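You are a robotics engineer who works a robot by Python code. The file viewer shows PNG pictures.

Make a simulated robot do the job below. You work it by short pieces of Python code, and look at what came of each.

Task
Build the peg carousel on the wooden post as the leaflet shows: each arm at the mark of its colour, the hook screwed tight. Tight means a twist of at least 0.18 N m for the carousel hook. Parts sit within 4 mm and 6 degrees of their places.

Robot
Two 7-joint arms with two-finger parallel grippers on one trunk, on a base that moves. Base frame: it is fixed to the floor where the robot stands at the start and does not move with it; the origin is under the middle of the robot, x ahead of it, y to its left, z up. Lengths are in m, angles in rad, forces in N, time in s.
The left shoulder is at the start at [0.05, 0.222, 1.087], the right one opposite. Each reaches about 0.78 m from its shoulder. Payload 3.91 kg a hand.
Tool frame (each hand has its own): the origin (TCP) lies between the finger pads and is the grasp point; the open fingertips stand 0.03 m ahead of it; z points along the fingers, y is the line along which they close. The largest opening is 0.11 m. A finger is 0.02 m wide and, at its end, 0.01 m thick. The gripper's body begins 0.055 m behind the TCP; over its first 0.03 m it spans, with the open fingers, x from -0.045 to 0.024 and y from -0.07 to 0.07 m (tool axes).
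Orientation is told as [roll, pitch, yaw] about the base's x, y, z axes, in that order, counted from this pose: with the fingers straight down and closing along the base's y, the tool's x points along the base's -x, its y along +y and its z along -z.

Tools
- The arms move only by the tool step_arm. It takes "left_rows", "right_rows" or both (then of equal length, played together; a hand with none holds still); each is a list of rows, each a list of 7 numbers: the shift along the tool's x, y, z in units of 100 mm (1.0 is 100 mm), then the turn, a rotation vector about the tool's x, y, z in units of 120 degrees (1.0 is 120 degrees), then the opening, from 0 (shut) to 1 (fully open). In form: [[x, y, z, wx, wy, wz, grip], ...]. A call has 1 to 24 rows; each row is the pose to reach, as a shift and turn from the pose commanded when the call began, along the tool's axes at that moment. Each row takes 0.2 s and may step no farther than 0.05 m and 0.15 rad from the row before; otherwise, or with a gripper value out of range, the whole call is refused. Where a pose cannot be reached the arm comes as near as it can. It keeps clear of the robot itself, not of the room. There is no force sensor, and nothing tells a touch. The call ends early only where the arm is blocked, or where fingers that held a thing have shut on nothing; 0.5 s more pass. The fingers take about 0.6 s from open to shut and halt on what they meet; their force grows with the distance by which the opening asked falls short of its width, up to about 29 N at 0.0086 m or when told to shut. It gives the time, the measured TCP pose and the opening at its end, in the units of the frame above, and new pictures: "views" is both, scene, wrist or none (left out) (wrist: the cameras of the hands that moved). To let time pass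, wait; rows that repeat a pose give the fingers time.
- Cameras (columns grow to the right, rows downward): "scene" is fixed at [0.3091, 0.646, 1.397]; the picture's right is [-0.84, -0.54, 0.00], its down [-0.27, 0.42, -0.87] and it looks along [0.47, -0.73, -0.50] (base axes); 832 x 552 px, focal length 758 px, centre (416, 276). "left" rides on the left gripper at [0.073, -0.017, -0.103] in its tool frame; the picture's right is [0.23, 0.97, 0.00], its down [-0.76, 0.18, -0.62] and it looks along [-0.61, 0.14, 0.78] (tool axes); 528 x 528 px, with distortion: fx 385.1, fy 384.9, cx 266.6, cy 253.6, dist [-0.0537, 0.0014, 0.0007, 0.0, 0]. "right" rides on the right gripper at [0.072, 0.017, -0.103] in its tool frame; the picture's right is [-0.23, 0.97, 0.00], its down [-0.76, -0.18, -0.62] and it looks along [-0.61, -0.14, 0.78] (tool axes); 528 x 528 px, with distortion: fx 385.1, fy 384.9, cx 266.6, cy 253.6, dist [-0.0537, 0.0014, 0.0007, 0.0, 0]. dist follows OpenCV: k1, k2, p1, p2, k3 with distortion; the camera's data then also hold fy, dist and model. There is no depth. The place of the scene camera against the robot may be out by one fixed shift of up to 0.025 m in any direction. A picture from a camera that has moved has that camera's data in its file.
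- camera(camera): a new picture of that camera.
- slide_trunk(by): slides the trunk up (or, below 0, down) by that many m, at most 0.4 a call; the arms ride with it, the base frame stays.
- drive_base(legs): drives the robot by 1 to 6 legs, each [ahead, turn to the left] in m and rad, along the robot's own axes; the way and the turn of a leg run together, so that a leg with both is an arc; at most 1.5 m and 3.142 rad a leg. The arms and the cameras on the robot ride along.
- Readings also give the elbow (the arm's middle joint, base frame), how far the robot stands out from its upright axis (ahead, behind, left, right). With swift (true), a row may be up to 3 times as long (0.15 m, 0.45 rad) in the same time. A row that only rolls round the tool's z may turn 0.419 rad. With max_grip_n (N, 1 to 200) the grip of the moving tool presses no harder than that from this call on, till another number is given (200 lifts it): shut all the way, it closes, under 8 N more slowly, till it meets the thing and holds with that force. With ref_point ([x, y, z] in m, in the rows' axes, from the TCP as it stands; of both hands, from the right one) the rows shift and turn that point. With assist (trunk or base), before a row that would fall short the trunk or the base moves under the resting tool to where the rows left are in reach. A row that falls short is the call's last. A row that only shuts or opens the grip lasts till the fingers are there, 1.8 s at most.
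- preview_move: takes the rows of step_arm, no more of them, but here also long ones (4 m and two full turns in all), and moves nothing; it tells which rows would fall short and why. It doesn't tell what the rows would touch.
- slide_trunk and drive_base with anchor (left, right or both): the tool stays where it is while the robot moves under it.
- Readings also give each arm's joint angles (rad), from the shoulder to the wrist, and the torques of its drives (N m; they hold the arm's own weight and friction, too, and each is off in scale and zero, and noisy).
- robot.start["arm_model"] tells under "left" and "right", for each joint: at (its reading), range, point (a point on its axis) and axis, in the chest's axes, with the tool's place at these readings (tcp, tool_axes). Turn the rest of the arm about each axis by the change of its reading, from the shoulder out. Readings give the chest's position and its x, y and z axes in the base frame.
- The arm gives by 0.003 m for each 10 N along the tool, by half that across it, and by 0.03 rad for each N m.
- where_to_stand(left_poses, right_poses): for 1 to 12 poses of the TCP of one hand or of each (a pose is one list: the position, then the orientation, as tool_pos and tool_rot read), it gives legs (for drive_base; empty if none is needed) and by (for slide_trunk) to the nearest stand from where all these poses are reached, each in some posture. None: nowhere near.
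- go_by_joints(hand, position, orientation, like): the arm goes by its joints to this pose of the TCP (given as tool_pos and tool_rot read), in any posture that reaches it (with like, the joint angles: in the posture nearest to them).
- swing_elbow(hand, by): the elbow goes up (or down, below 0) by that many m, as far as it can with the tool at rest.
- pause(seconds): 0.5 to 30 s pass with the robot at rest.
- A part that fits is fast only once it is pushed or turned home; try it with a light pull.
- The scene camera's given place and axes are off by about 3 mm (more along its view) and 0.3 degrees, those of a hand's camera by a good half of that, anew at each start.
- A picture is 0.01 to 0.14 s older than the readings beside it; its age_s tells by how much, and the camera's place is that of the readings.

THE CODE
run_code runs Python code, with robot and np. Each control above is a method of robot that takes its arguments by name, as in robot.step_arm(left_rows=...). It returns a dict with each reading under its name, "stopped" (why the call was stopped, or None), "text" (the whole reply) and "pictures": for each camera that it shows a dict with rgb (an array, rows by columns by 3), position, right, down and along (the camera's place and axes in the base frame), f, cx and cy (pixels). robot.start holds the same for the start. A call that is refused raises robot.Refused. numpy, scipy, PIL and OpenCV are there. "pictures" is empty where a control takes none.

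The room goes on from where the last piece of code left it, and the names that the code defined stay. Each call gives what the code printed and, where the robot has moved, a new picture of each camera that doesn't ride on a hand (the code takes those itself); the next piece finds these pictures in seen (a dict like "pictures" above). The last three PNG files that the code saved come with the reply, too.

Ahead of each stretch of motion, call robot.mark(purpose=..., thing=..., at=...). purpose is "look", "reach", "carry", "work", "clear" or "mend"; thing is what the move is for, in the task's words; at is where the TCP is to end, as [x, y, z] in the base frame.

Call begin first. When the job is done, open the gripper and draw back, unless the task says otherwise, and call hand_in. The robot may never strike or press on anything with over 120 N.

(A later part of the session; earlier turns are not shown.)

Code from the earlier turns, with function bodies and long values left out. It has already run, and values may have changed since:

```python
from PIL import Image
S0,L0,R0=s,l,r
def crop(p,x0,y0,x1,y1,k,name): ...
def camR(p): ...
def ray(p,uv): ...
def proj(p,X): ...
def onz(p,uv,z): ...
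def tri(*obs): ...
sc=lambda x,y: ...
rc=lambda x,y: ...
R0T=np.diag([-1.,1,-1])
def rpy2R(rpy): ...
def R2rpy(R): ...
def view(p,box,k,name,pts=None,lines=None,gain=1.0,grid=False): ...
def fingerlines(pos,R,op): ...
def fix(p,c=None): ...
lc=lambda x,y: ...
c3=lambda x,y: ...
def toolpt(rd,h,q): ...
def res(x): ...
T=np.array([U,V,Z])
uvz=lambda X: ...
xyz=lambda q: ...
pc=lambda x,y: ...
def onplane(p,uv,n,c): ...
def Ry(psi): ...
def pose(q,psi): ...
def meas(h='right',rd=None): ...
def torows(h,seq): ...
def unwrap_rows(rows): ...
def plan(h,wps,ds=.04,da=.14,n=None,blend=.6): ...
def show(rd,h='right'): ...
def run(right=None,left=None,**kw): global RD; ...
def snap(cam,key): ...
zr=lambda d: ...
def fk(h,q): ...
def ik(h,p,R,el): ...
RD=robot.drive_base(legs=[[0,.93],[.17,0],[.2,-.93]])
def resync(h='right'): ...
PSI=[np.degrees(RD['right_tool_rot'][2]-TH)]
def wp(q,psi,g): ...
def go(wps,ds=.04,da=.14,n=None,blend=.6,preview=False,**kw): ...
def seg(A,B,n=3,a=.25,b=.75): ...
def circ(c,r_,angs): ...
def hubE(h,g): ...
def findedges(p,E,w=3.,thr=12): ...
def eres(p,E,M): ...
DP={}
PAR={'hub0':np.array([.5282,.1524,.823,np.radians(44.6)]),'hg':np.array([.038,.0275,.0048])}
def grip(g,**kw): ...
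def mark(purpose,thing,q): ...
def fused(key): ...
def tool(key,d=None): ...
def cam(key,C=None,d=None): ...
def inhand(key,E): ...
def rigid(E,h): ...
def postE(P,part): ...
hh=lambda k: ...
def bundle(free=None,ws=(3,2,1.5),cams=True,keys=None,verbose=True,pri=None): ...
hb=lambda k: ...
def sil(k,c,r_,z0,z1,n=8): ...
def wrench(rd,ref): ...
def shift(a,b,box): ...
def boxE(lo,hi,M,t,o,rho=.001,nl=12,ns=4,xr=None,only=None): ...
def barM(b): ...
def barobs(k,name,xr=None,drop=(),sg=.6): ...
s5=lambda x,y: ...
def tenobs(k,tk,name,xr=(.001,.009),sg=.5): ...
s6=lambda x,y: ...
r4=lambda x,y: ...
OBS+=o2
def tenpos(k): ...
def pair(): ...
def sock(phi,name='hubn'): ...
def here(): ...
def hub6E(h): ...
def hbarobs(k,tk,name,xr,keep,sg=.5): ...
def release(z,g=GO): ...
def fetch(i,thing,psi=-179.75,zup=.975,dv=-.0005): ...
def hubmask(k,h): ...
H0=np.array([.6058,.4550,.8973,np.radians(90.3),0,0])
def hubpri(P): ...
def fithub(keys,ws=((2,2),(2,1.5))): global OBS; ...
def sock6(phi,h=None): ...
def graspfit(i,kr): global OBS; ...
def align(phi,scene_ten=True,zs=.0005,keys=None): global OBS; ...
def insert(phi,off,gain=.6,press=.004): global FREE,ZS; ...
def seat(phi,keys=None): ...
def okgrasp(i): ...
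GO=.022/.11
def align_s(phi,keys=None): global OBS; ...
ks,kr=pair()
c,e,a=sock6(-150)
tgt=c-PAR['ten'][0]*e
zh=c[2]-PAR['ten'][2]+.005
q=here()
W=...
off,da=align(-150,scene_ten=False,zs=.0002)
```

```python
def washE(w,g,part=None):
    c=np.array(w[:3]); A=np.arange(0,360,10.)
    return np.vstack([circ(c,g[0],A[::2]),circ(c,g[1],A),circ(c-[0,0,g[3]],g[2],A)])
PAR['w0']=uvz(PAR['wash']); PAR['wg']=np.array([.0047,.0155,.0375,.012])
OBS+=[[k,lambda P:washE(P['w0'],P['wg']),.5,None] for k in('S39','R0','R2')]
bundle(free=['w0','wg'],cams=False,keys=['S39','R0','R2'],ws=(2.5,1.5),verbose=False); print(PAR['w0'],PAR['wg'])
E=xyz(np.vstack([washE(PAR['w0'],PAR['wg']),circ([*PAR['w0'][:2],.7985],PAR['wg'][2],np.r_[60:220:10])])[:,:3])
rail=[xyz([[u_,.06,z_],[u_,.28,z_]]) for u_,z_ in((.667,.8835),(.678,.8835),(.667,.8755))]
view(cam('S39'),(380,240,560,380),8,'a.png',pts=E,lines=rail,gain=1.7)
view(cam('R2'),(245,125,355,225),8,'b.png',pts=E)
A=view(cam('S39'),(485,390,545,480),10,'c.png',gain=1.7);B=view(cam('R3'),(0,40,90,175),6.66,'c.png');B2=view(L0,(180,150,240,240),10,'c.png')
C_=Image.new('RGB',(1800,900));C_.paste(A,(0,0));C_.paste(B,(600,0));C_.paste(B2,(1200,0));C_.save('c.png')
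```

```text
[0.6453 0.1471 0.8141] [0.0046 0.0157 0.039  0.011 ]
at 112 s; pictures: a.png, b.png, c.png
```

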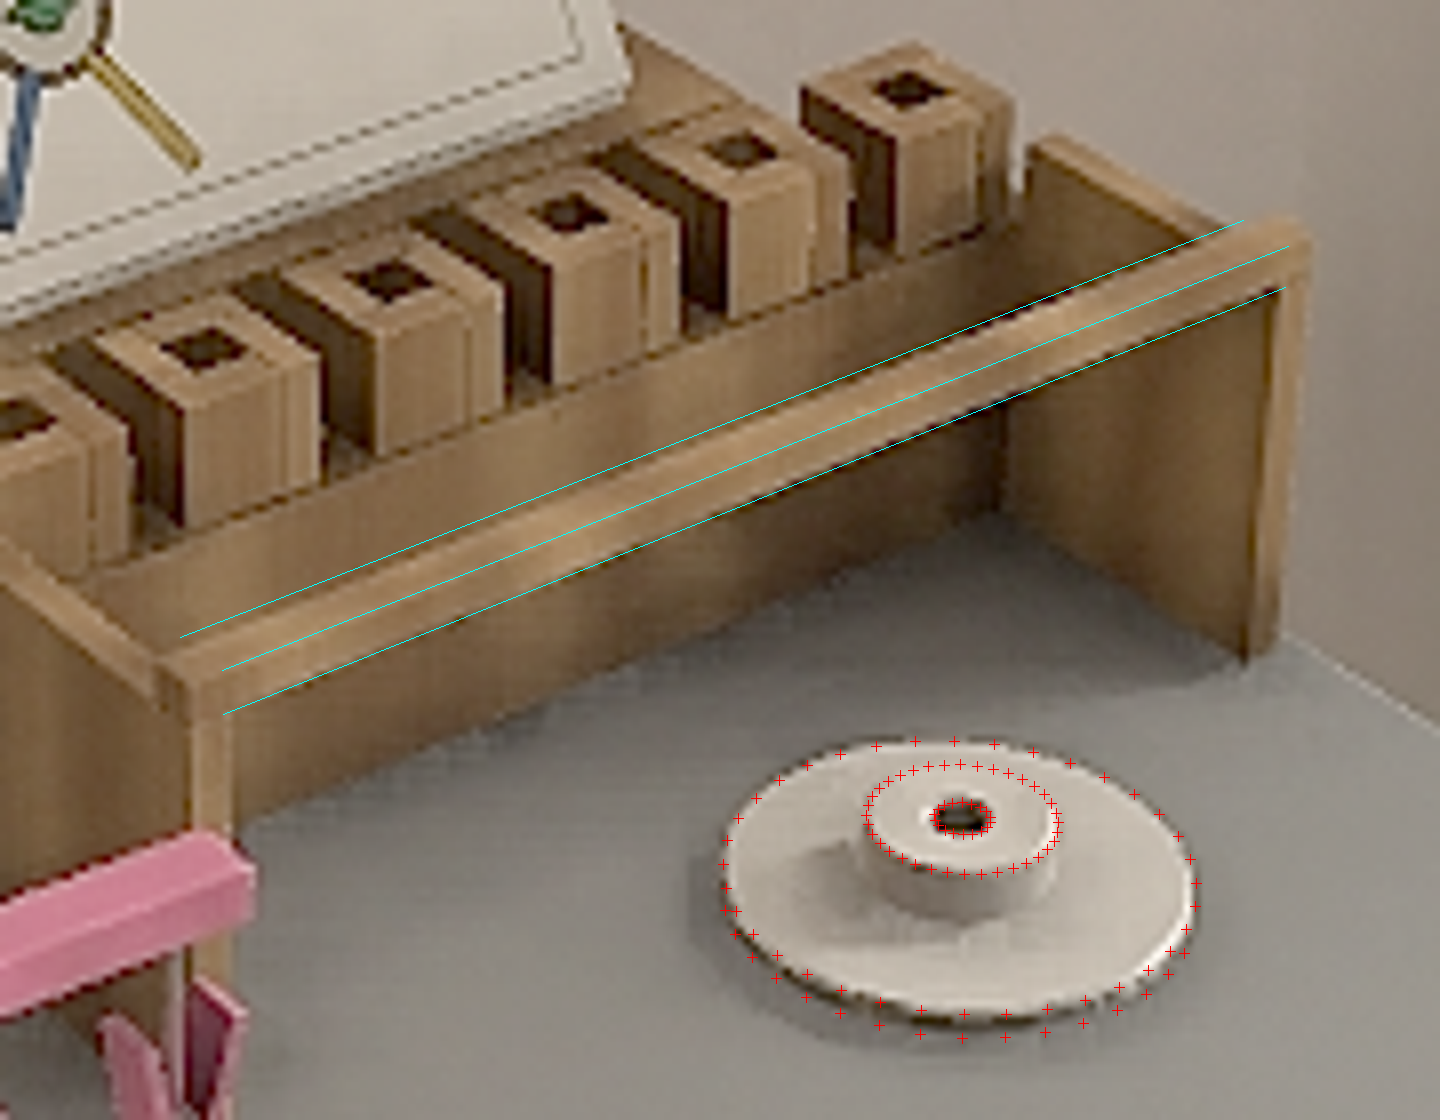

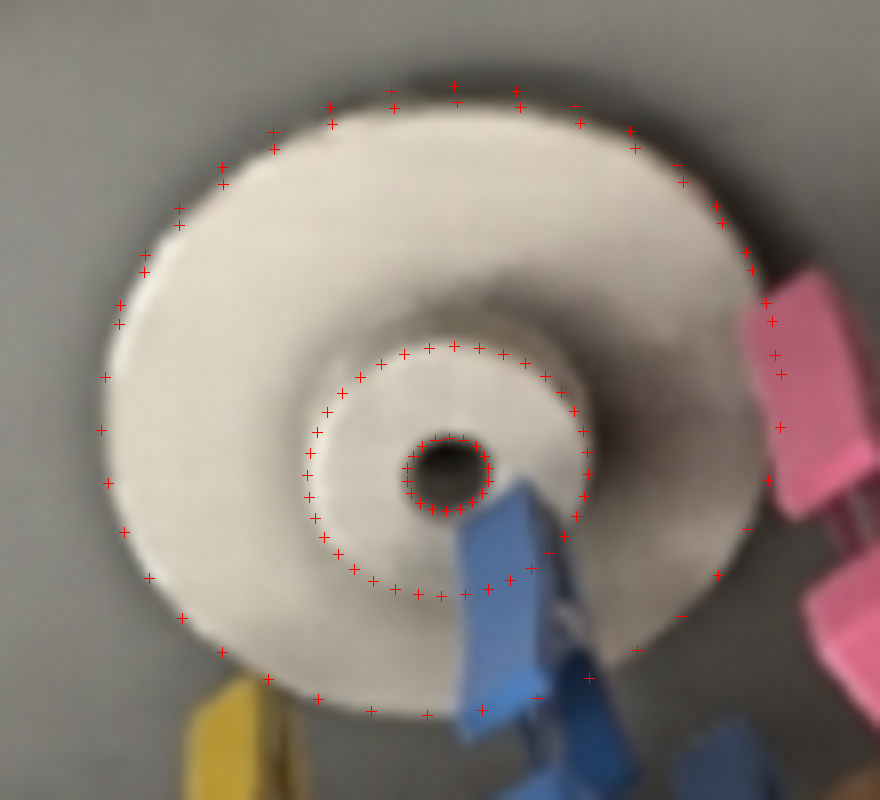

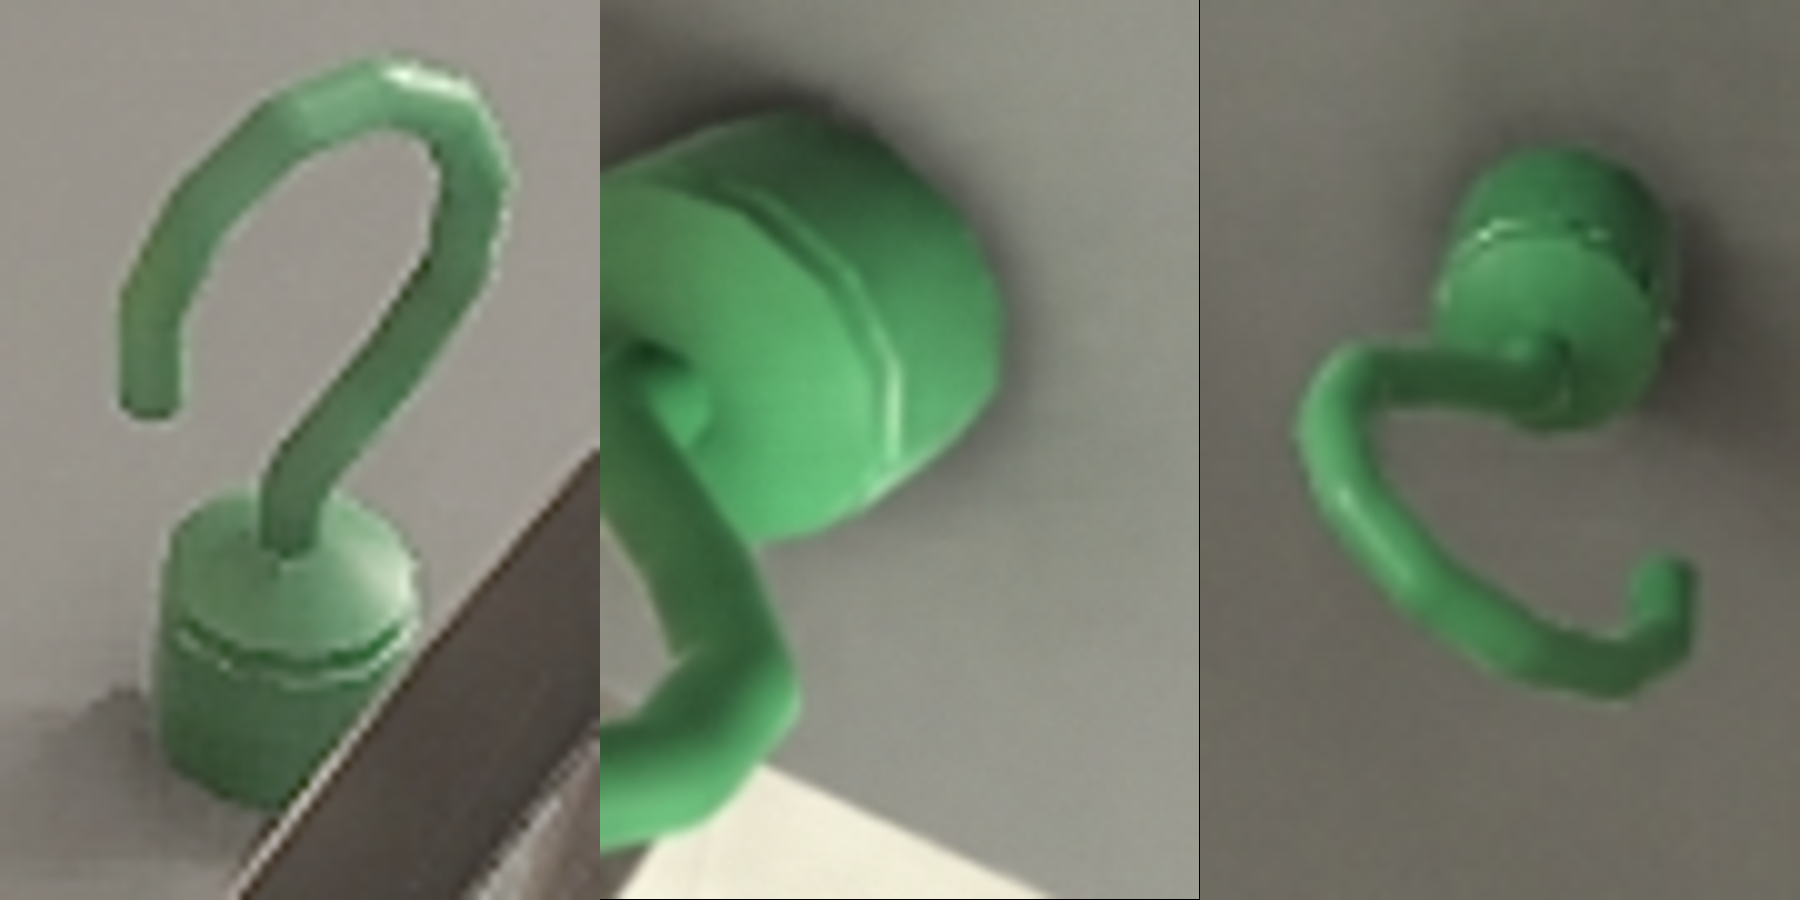

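```python
mark('clear','yellow arm',here()+[0,0,.05])
release(ZS-.0005,GO)
q=here(); w=PAR['w0']
mark('reach','washer',[w[0],w[1],.835])
go([([q[0],q[1],.975],PSI[0],GO),([.605,.30,.972],-166,.045/.11),([w[0]-.003,w[1]+.008,.93],-180,.05/.11),([w[0]-.001,w[1],.865],-179.75,.05/.11)],ds=.035)
ks,kr=pair()
view(cam(kr),(0,0,528,400),2.5,'a.png',pts=xyz(washE(w,PAR['wg'])[:,:3]),lines=rail)
view(cam(ks),(160,200,600,550),3.5,'b.png',gain=1.7)
```

```text
t 112.9 stop None uvz [0.572  0.4362 0.9289] psi -149.94 zaxis [-0.0052  0.0051] open 0.0221 | err mm [-0.7  0.5  0.9] mrad [5.1 5.2 5.9]
   q [1.716, 0.318, -1.976, 1.691, -1.464, 1.194, 1.194] tau [12.42, -0.61, 4.25, -1.1, -0.14, 0.17, -0.09] elbow [0.5939 0.167  1.2187] chest z 1.1873
t 116.1 stop None uvz [0.6446 0.1461 0.8636] psi 180.25 zaxis [-0.001  0.003] open 0.0509 | err mm [ 0.3 -0.9 -1.4] mrad [3. 1. 0.]
   q [1.686, 1.194, -2.175, 1.915, -1.705, 1.087, 1.131] tau [9.83, -2.84, 4.74, 0.83, -0.2, 0.1, 0.07] elbow [ 0.519  -0.0766  1.1929] chest z 1.1871
at 116 s; pictures: scene, a.png, b.png
```

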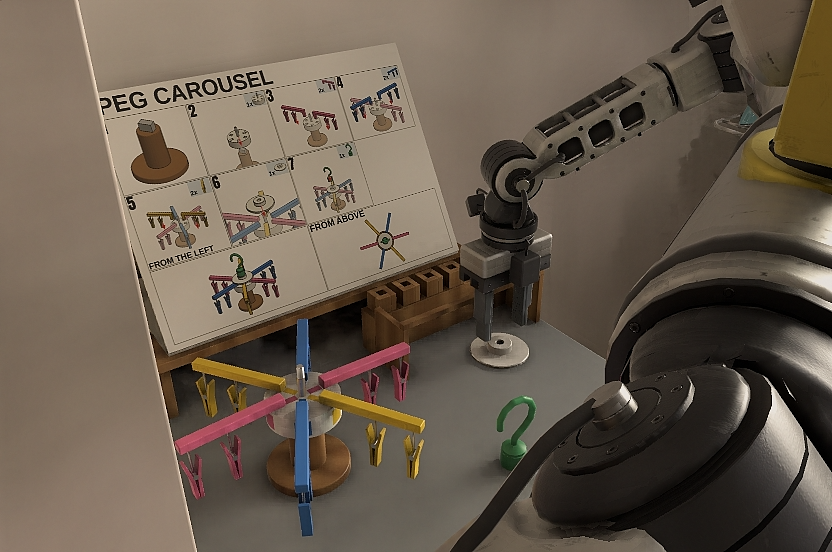

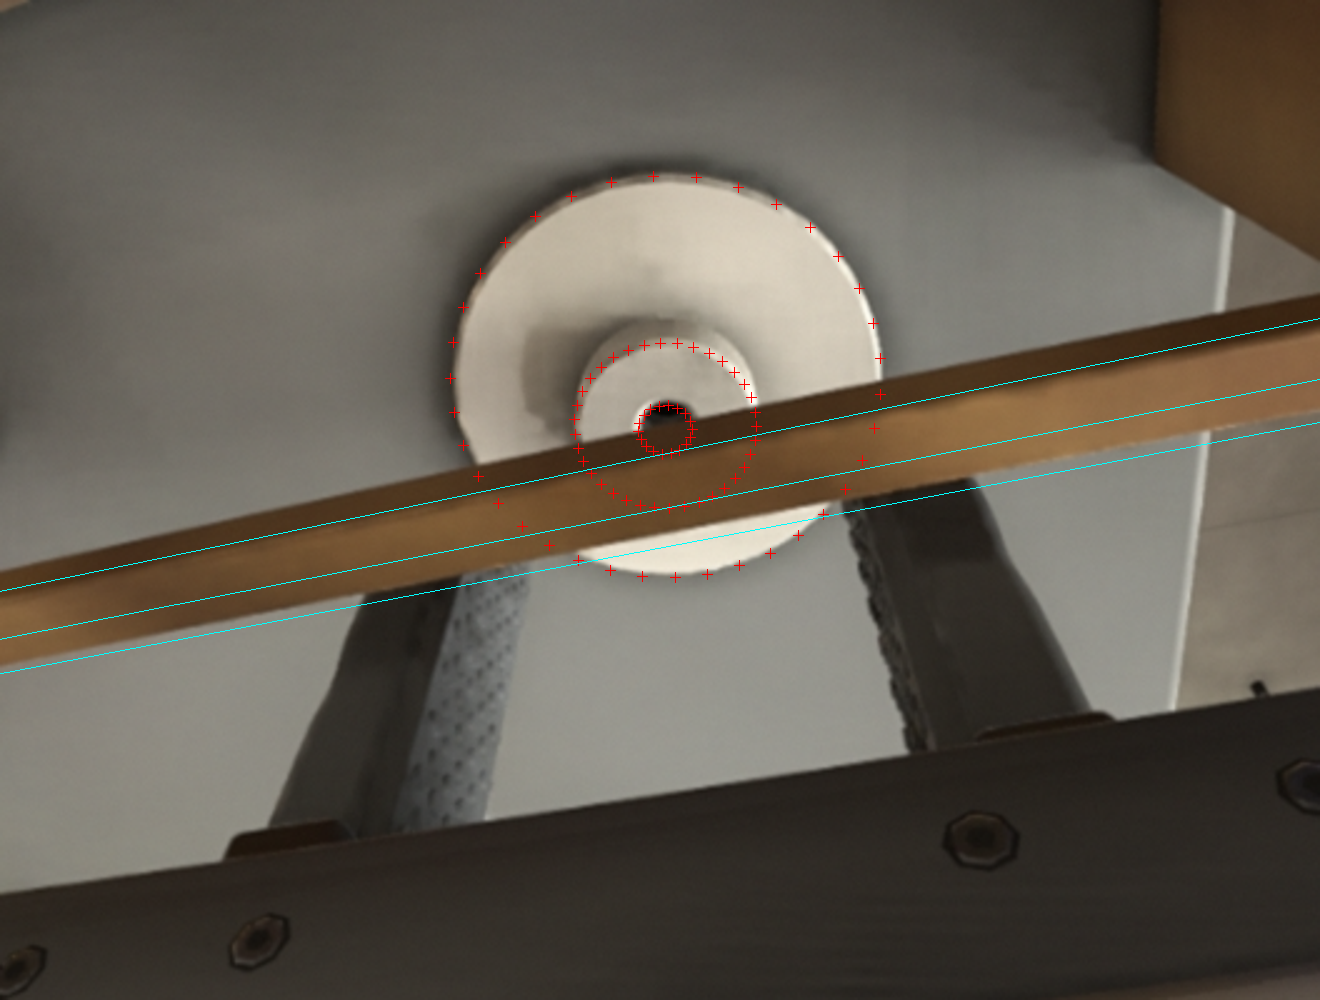

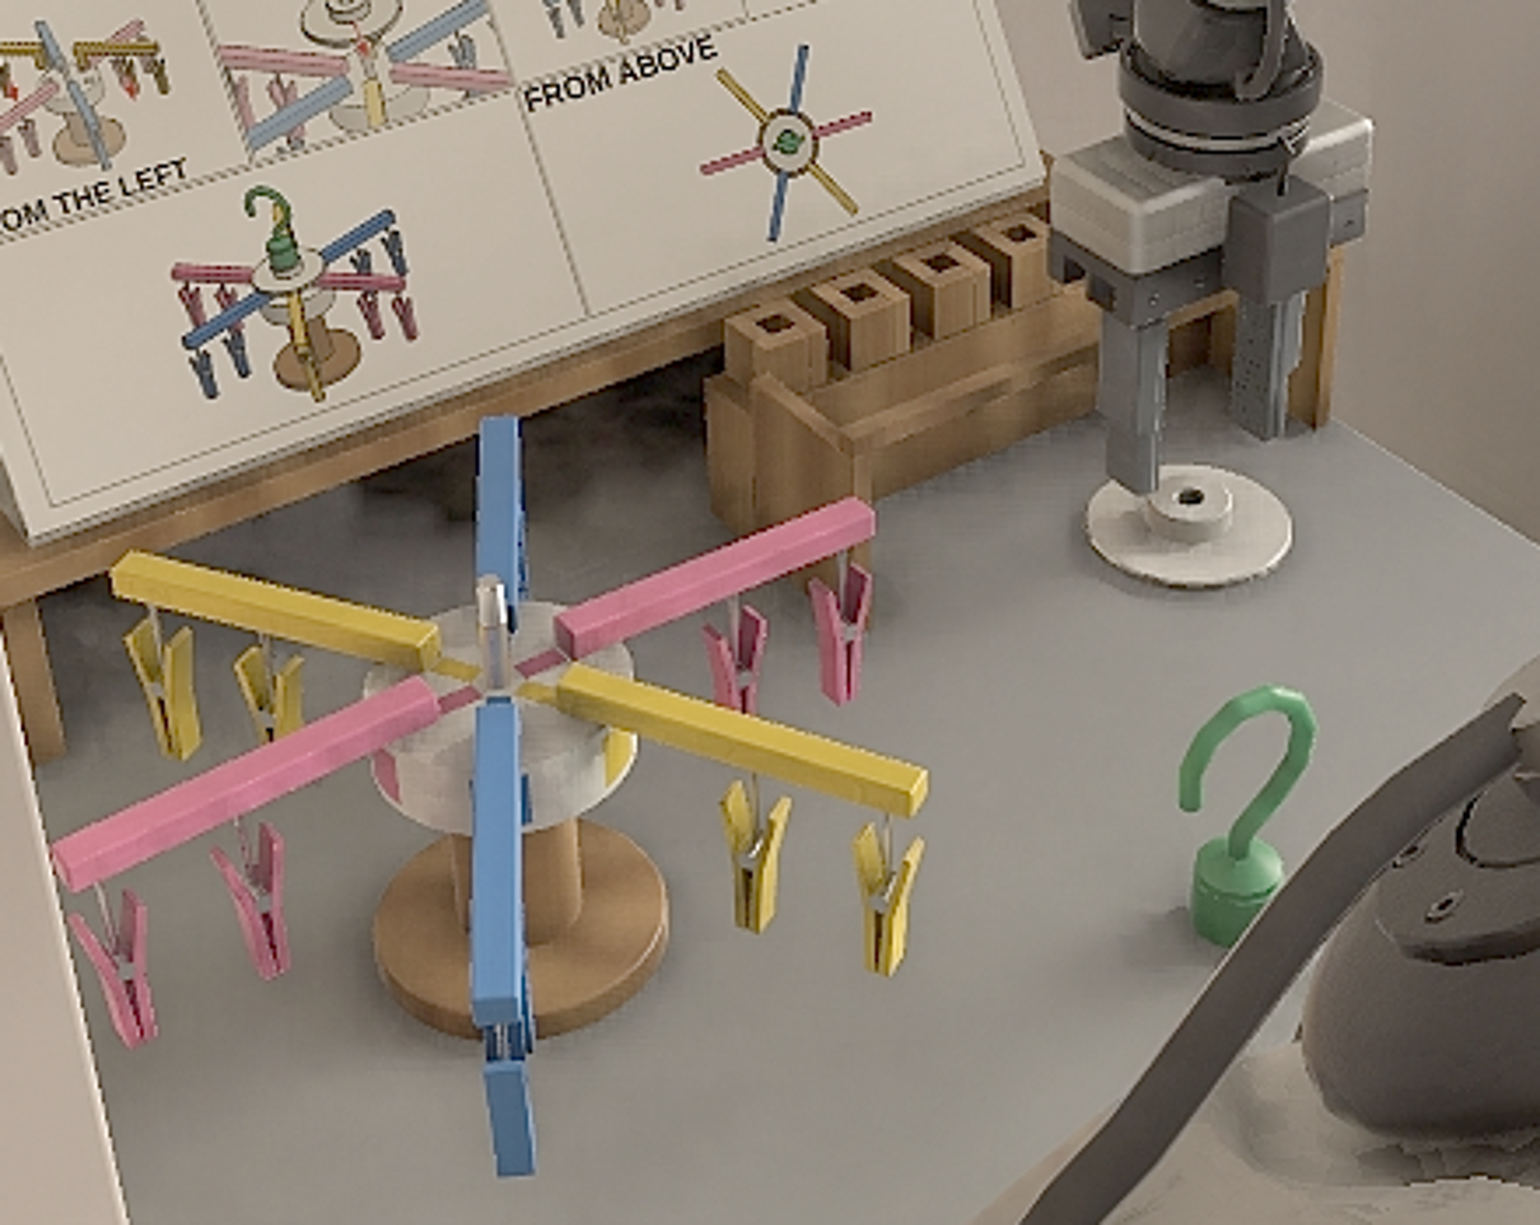

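```python
print('pin top',[(uvz(x),e) for x,e in [tri((cam('R15'),(210+348/10-.5,90+115/10-.5)),(cam('R11'),(563/2.5-.5,374/2.5-.5)))]])
go([([w[0]-.0003,w[1]+.0006,.8357],-179.75,.044/.11)],ds=.015)
assert abs(RD['right_tool_pos'][2]-.835)<.002
grip(0); kg=pair(); tp,R=tool(kg[1]); wh=(R@R0T).T@(xyz(w)-tp); print('washer in hand',wh)
q=here(); C0=np.array([.6056,.4547]); mark('carry','washer',[*C0,.943])
t=C0-(T@Ry(-90)@R0T@np.array([wh[0],.0003,0]))[:2]+[.0004,0]
if .027<RD['right_opening']<.034:
    go([(q+[-.004,0,.015],-179.75,0),(q+[-.034,0,.04],-178,0),([.607,.175,.955],-162,0),([t[0],t[1]-.05,1.0],-97,0),([t[0],t[1],.997],-90,0),([t[0],t[1],.977],-90,0)],ds=.03,blend=.5)
    ks,kr=pair(); PAR['wh']=np.r_[wh[0],.0003,wh[2],0,0,0]
    whE=lambda k:(lambda P:inhand(k,rigid(washE([0,0,0],P['wg']),P['wh'])))
    view(cam(kr),(100,0,450,350),4,'a.png',pts=xyz(np.vstack([whE(kr)(PAR),hub6E(H0)[:48]])[:,:3]))
    view(cam(ks),(220,300,390,460),7,'b.png',pts=xyz(whE(kr)(PAR)[:,:3]),gain=1.7)
```

```text
pin top [(array([0.6059, 0.4553, 0.9331]), [0.1, 0.1])]
t 117.3 stop None uvz [0.643  0.1482 0.8361] psi 180.25 zaxis [-0.001  0.001] open 0.0437 | err mm [-2.   0.5  0.4] mrad [1. 1. 0.]
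   q [1.611, 1.148, -2.185, 1.864, -1.737, 1.014, 1.147] tau [9.74, -2.41, 4.35, 1.08, -0.15, 0.05, 0.09] elbow [ 0.5283 -0.0687  1.1798] chest z 1.1871
t 118.3 stop None uvz [0.6429 0.1483 0.836 ] psi 180.31 zaxis [-0.001  0.001] open 0.0308 | err mm [-2.1  0.6  0.3] mrad [1. 1. 1.]
   q [1.611, 1.148, -2.185, 1.866, -1.738, 1.014, 1.147] tau [9.98, -2.62, 4.71, 0.76, -0.09, 0.15, 0.04] elbow [ 0.5283 -0.0687  1.1798] chest z 1.1871
washer in hand [-0.0015  0.0015 -0.0221]
t 122.1 stop None uvz [0.6037 0.4531 0.9768] psi -89.95 zaxis [-0.     0.006] open 0.0308 | err mm [-2.  -0.1 -0.2] mrad [6.  0.  0.8]
   q [1.719, 0.307, -1.834, 1.545, -1.419, 1.353, 0.024] tau [14.11, -1.92, 5.13, -1.32, -0.17, 0.01, 0.04] elbow [0.5934 0.1689 1.2263] chest z 1.1876
at 122 s; pictures: scene, a.png, b.png
```

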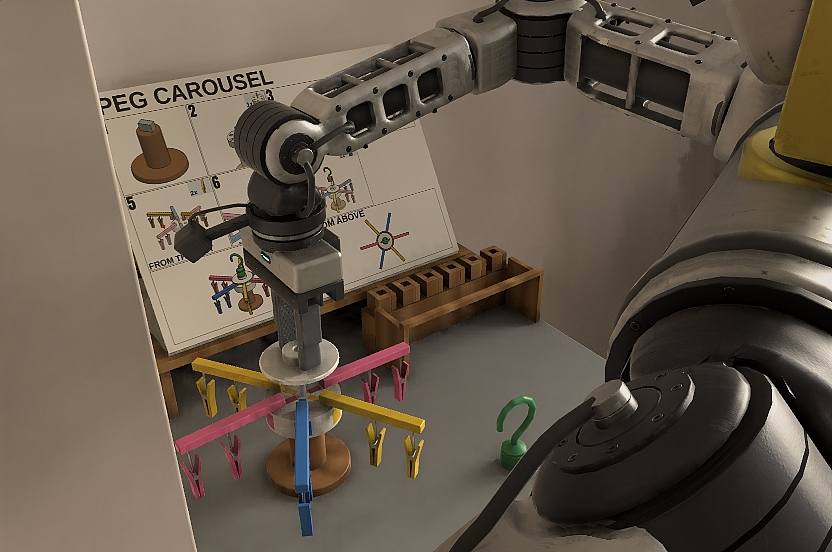

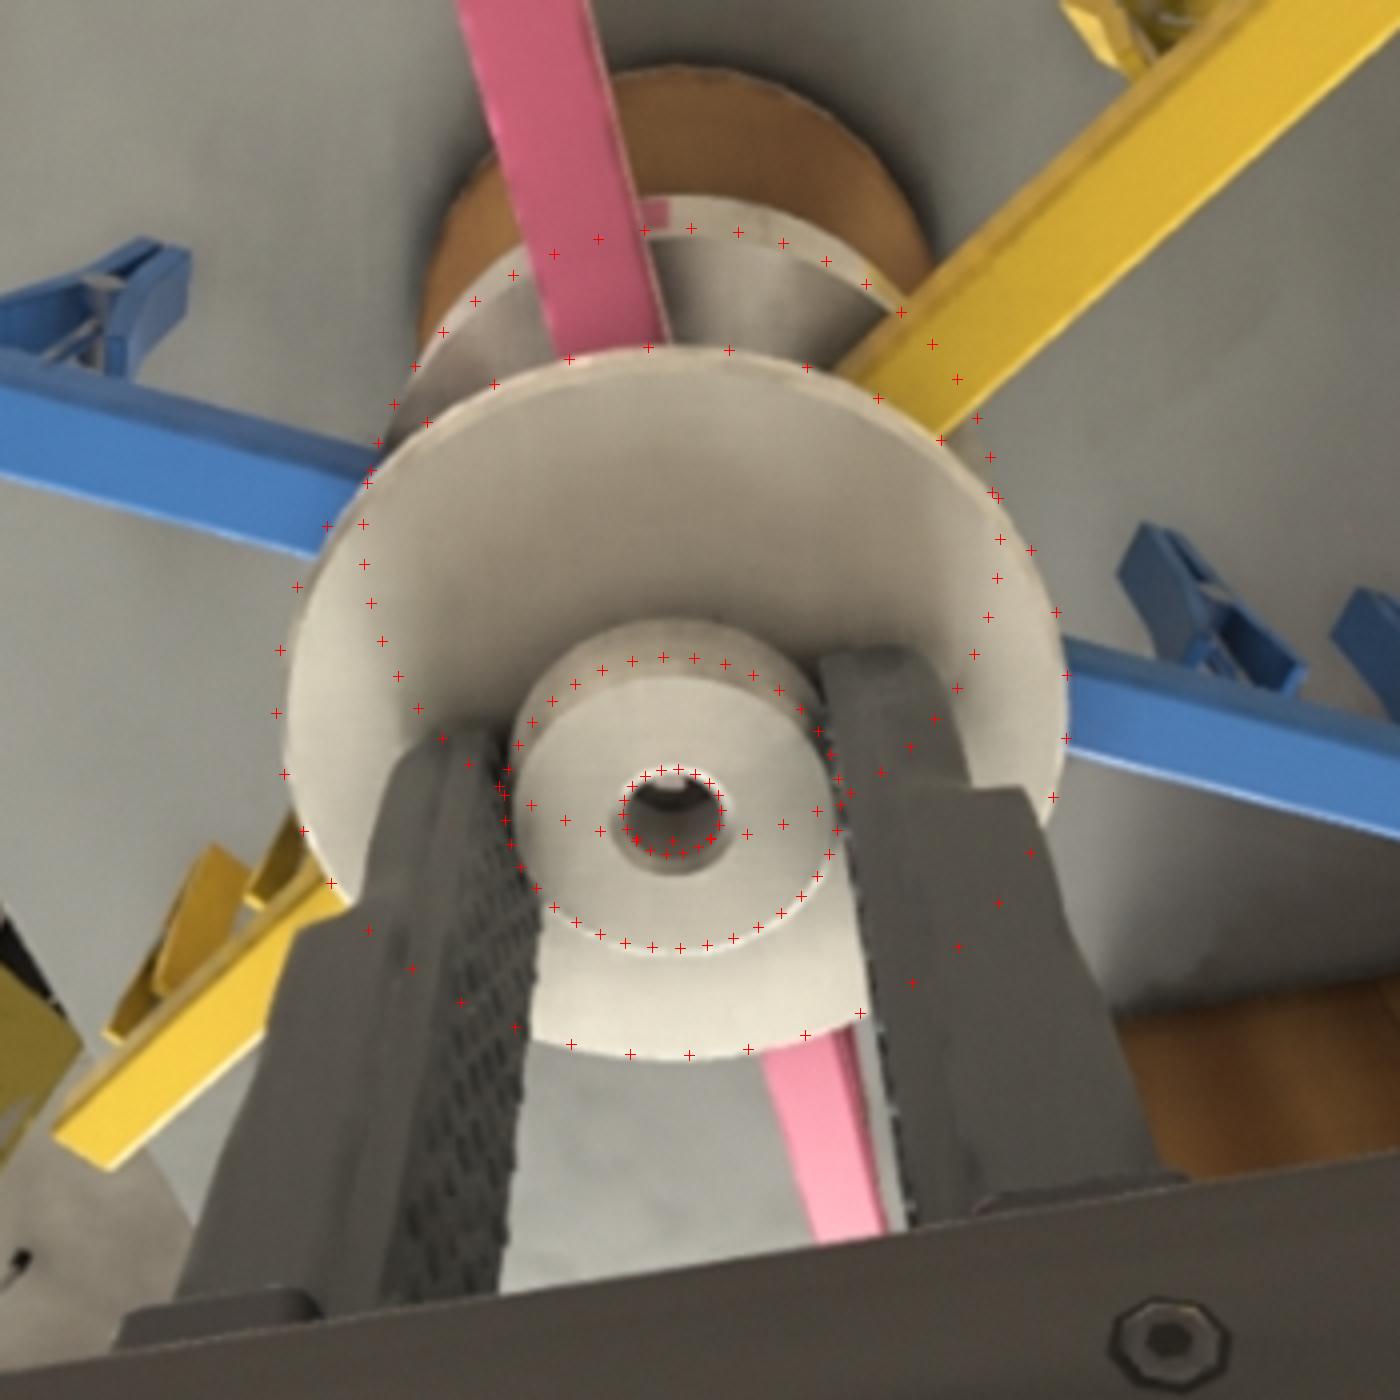

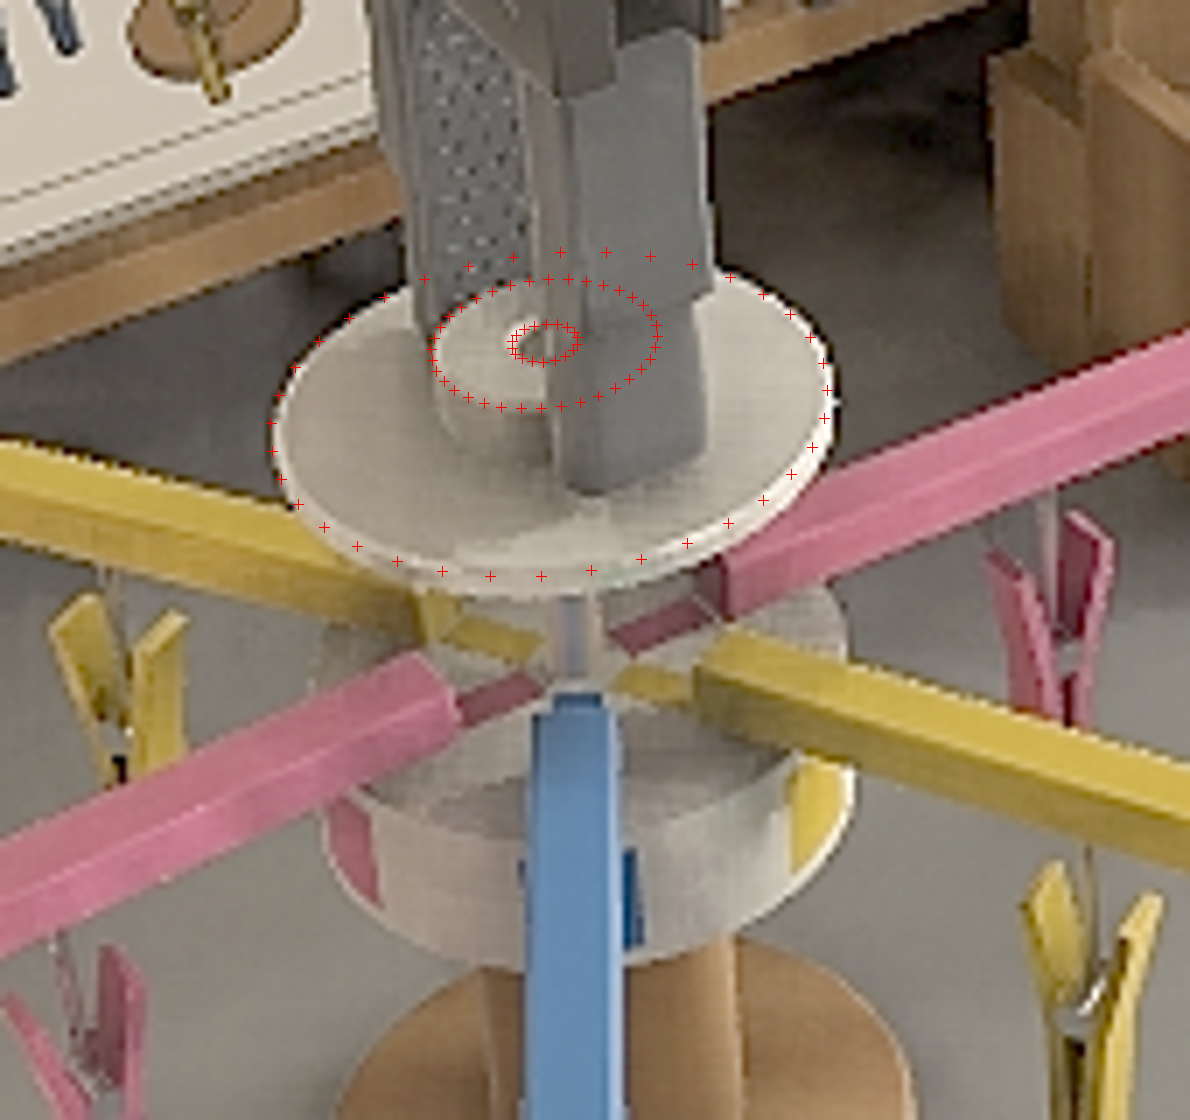

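```python
PAR['hc']=np.array([.6056,.4545]); PAR['wg2']=np.array([.0155,.0385,.012]); PAR['wh']=np.array([-.0003,.0004,-.0215,0,0,0])
def hc(P,z): return [P['hc'][0],P['hc'][1],z]
def rimobs(k,top,bot=None):
    return [k,lambda P:np.vstack([circ(hc(P,.8973),.0392,top)]+([circ(hc(P,.8737),.0390,bot)] if bot is not None else [])),.5,None]
def wfit(ks,kr):
    global OBS
    OBS=[o for o in OBS if o[0] not in(ks,kr,'S40')]
    def wE(a1,a2): return lambda P:inhand(kr,rigid(np.vstack([circ([0,0,0],P['wg2'][0],a1),circ([0,0,-P['wg2'][2]],P['wg2'][1],a2)]),P['wh']))
    new=[rimobs(kr,np.r_[44:78:3,104:135:3],np.r_[45:76:3,104:118:3]),rimobs('S40',np.r_[108:136:4,165:198:4,228:256:4,285:315:4,50:66:4],np.r_[110:138:4,165:200:4]),
     ['S40',lambda P:sil('S40',P['hc'],.0041,.900,.908,5),.5,None],
     [kr,wE(np.r_[-40:50:10,130:240:10],np.r_[-15:-5:4,12:32:4,62:130:6,235:290:6]),.5,None],[ks,wE(np.r_[120:200:10],np.r_[100:165:6,-40:25:6]),.5,None]]
    OBS+=new
    bundle(free=['hc','wh','wg2'],cams='pose',keys=[ks,kr,'S40'],ws=(3.5,2,1.5),pri=[lambda P:np.r_[P['wh'][3:]/.004,(P['wh'][1]-.0003)/.0003,(P['wh'][2]+.0218)/.0006]])
    view(cam(kr),(100,0,450,300),4,'a.png',pts=xyz(np.vstack([o[1](PAR) for o in new if o[0]==kr])[:,:3]))
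    view(cam(ks),(240,325,370,445),8,'b.png',pts=xyz(np.vstack([o[1](PAR) for o in new if o[0]!=kr])[:,:3]),gain=1.7)
    b=inhand(kr,rigid(np.array([[0,0,-.0158,0,0,1.]]),PAR['wh']))[0]; off=b[:3]-hc(PAR,.9331); print('offset mm',off*1e3,'axis',b[3:]); return off
off=wfit(ks,kr)
```

```text
hc [0.6055 0.4544] +- [0.0002 0.0001]
wh [-0.0007  0.0002 -0.0218  0.0011 -0.0027 -0.    ] +- [0.0002 0.0001 0.0003 0.0028 0.0033 0.004 ]
wg2 [0.0149 0.0392 0.0118] +- [0.0001 0.0001 0.0002]
{'R42': [-0.1, 0.5, 0.6, -0.6, 0.7, 0.0]}
[('R42', 35, 0.41), ('S40', 45, 0.23), ('S40', 8, 0.8), ('R42', 43, 0.1), ('S42', 28, 0.2)]
offset mm [-1.221   0.2444  7.2015] axis [-0.0001 -0.0018  1.    ]
at 122 s; pictures: a.png, b.png
```

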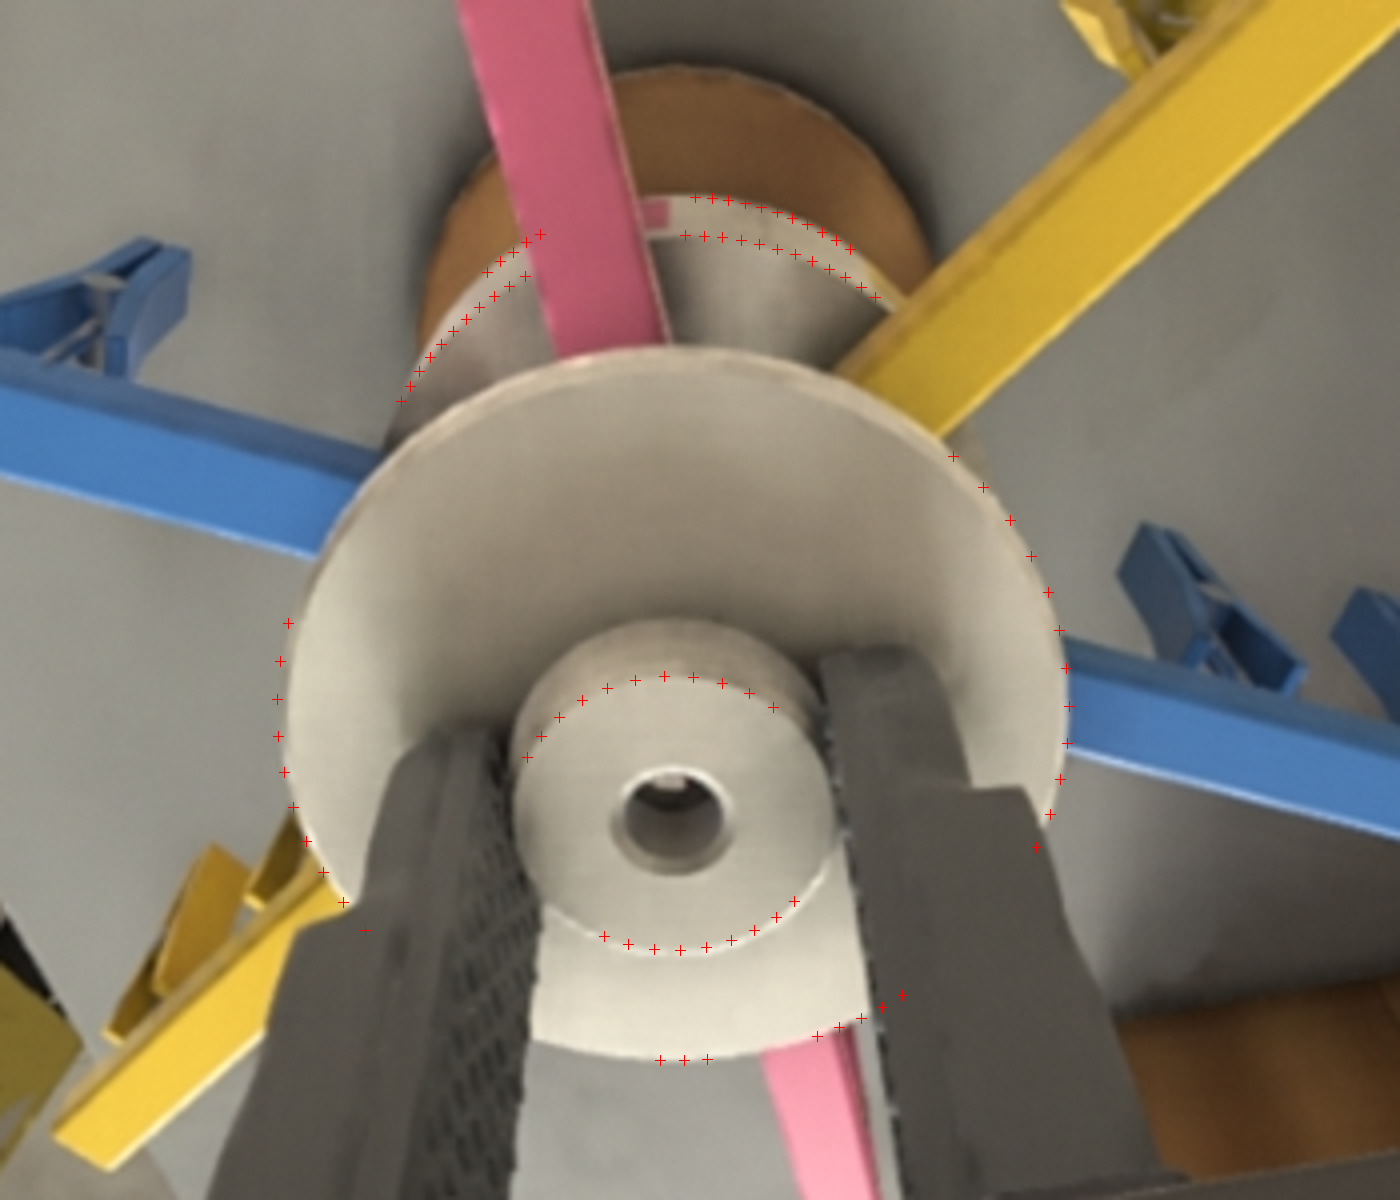

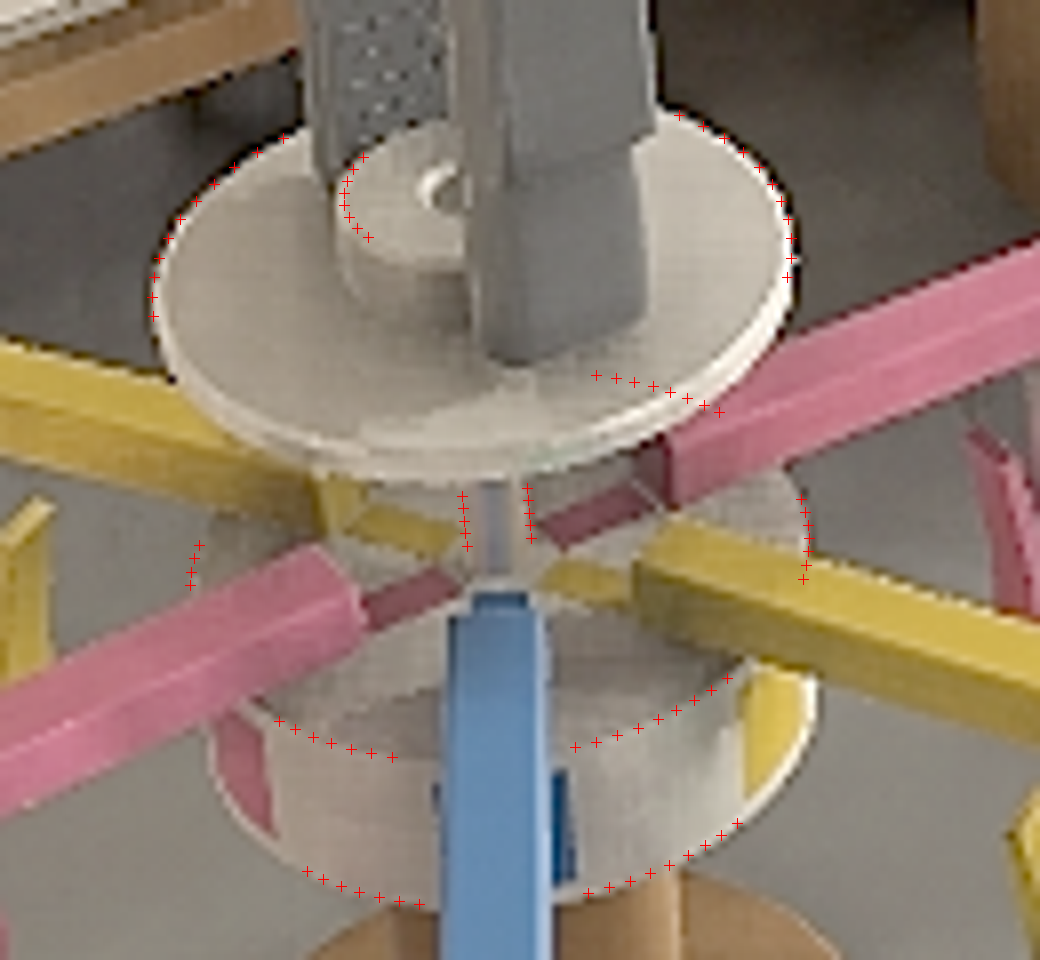

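```python
FREE=RD; q=here()-[.75*off[0],.75*off[1],off[2]]
go([(q+[0,0,.003],-90,0),(q+[0,0,-.006],-90,0)],ds=.004); F=wrench(RD,FREE); print(F)
if F[0][2]<4.5 and RD['right_tool_pos'][2]-here()[2]<.0025:
    ZS=q[2]-.0258
    go([([q[0],q[1],ZS-.0035],-90,0)],ds=.006); print(wrench(RD,FREE))
ks,kr=pair(); print(inhand(kr,rigid(np.array([[0,0,0,0,0,1.]]),PAR['wh']))[0],shift('R42',kr,(228,160,310,188)))
view(cam(kr),(100,0,450,350),3,'a.png')
view(cam(ks),(220,300,390,460),6,'b.png',gain=1.7)
```

```text
t 123.5 stop None uvz [0.606  0.4538 0.9644] psi -90.07 zaxis [0.    0.004] open 0.0308 | err mm [-0.6  0.8  0.6] mrad [ 4.  -0.  -1.2]
   q [1.695, 0.302, -1.848, 1.536, -1.44, 1.332, 0.023] tau [14.27, -1.1, 5.24, -0.7, -0.11, 0.02, -0.08] elbow [0.5934 0.1703 1.2183] chest z 1.1876
(array([ 1.1,  2.7, -0.8]), array([-0.48,  0.11, -0.12]))
t 124.9 stop None uvz [0.606  0.4538 0.9444] psi -90.07 zaxis [0.002 0.006] open 0.0308 | err mm [-0.6  0.7  3.9] mrad [ 6.  -2.  -1.2]
   q [1.66, 0.295, -1.866, 1.524, -1.47, 1.302, 0.024] tau [11.29, -1.83, 3.17, -0.01, 0.02, -0.04, 0.05] elbow [0.5919 0.1743 1.2096] chest z 1.1878
(array([2.8, 2.2, 6.4]), array([-0.45,  0.31,  0.01]))
[ 0.6067  0.4545  0.9234 -0.0013 -0.0023  1.    ] (array([ 0.05, -1.44], dtype=float32), 0.911)
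at 125 s; pictures: scene, a.png, b.png
```

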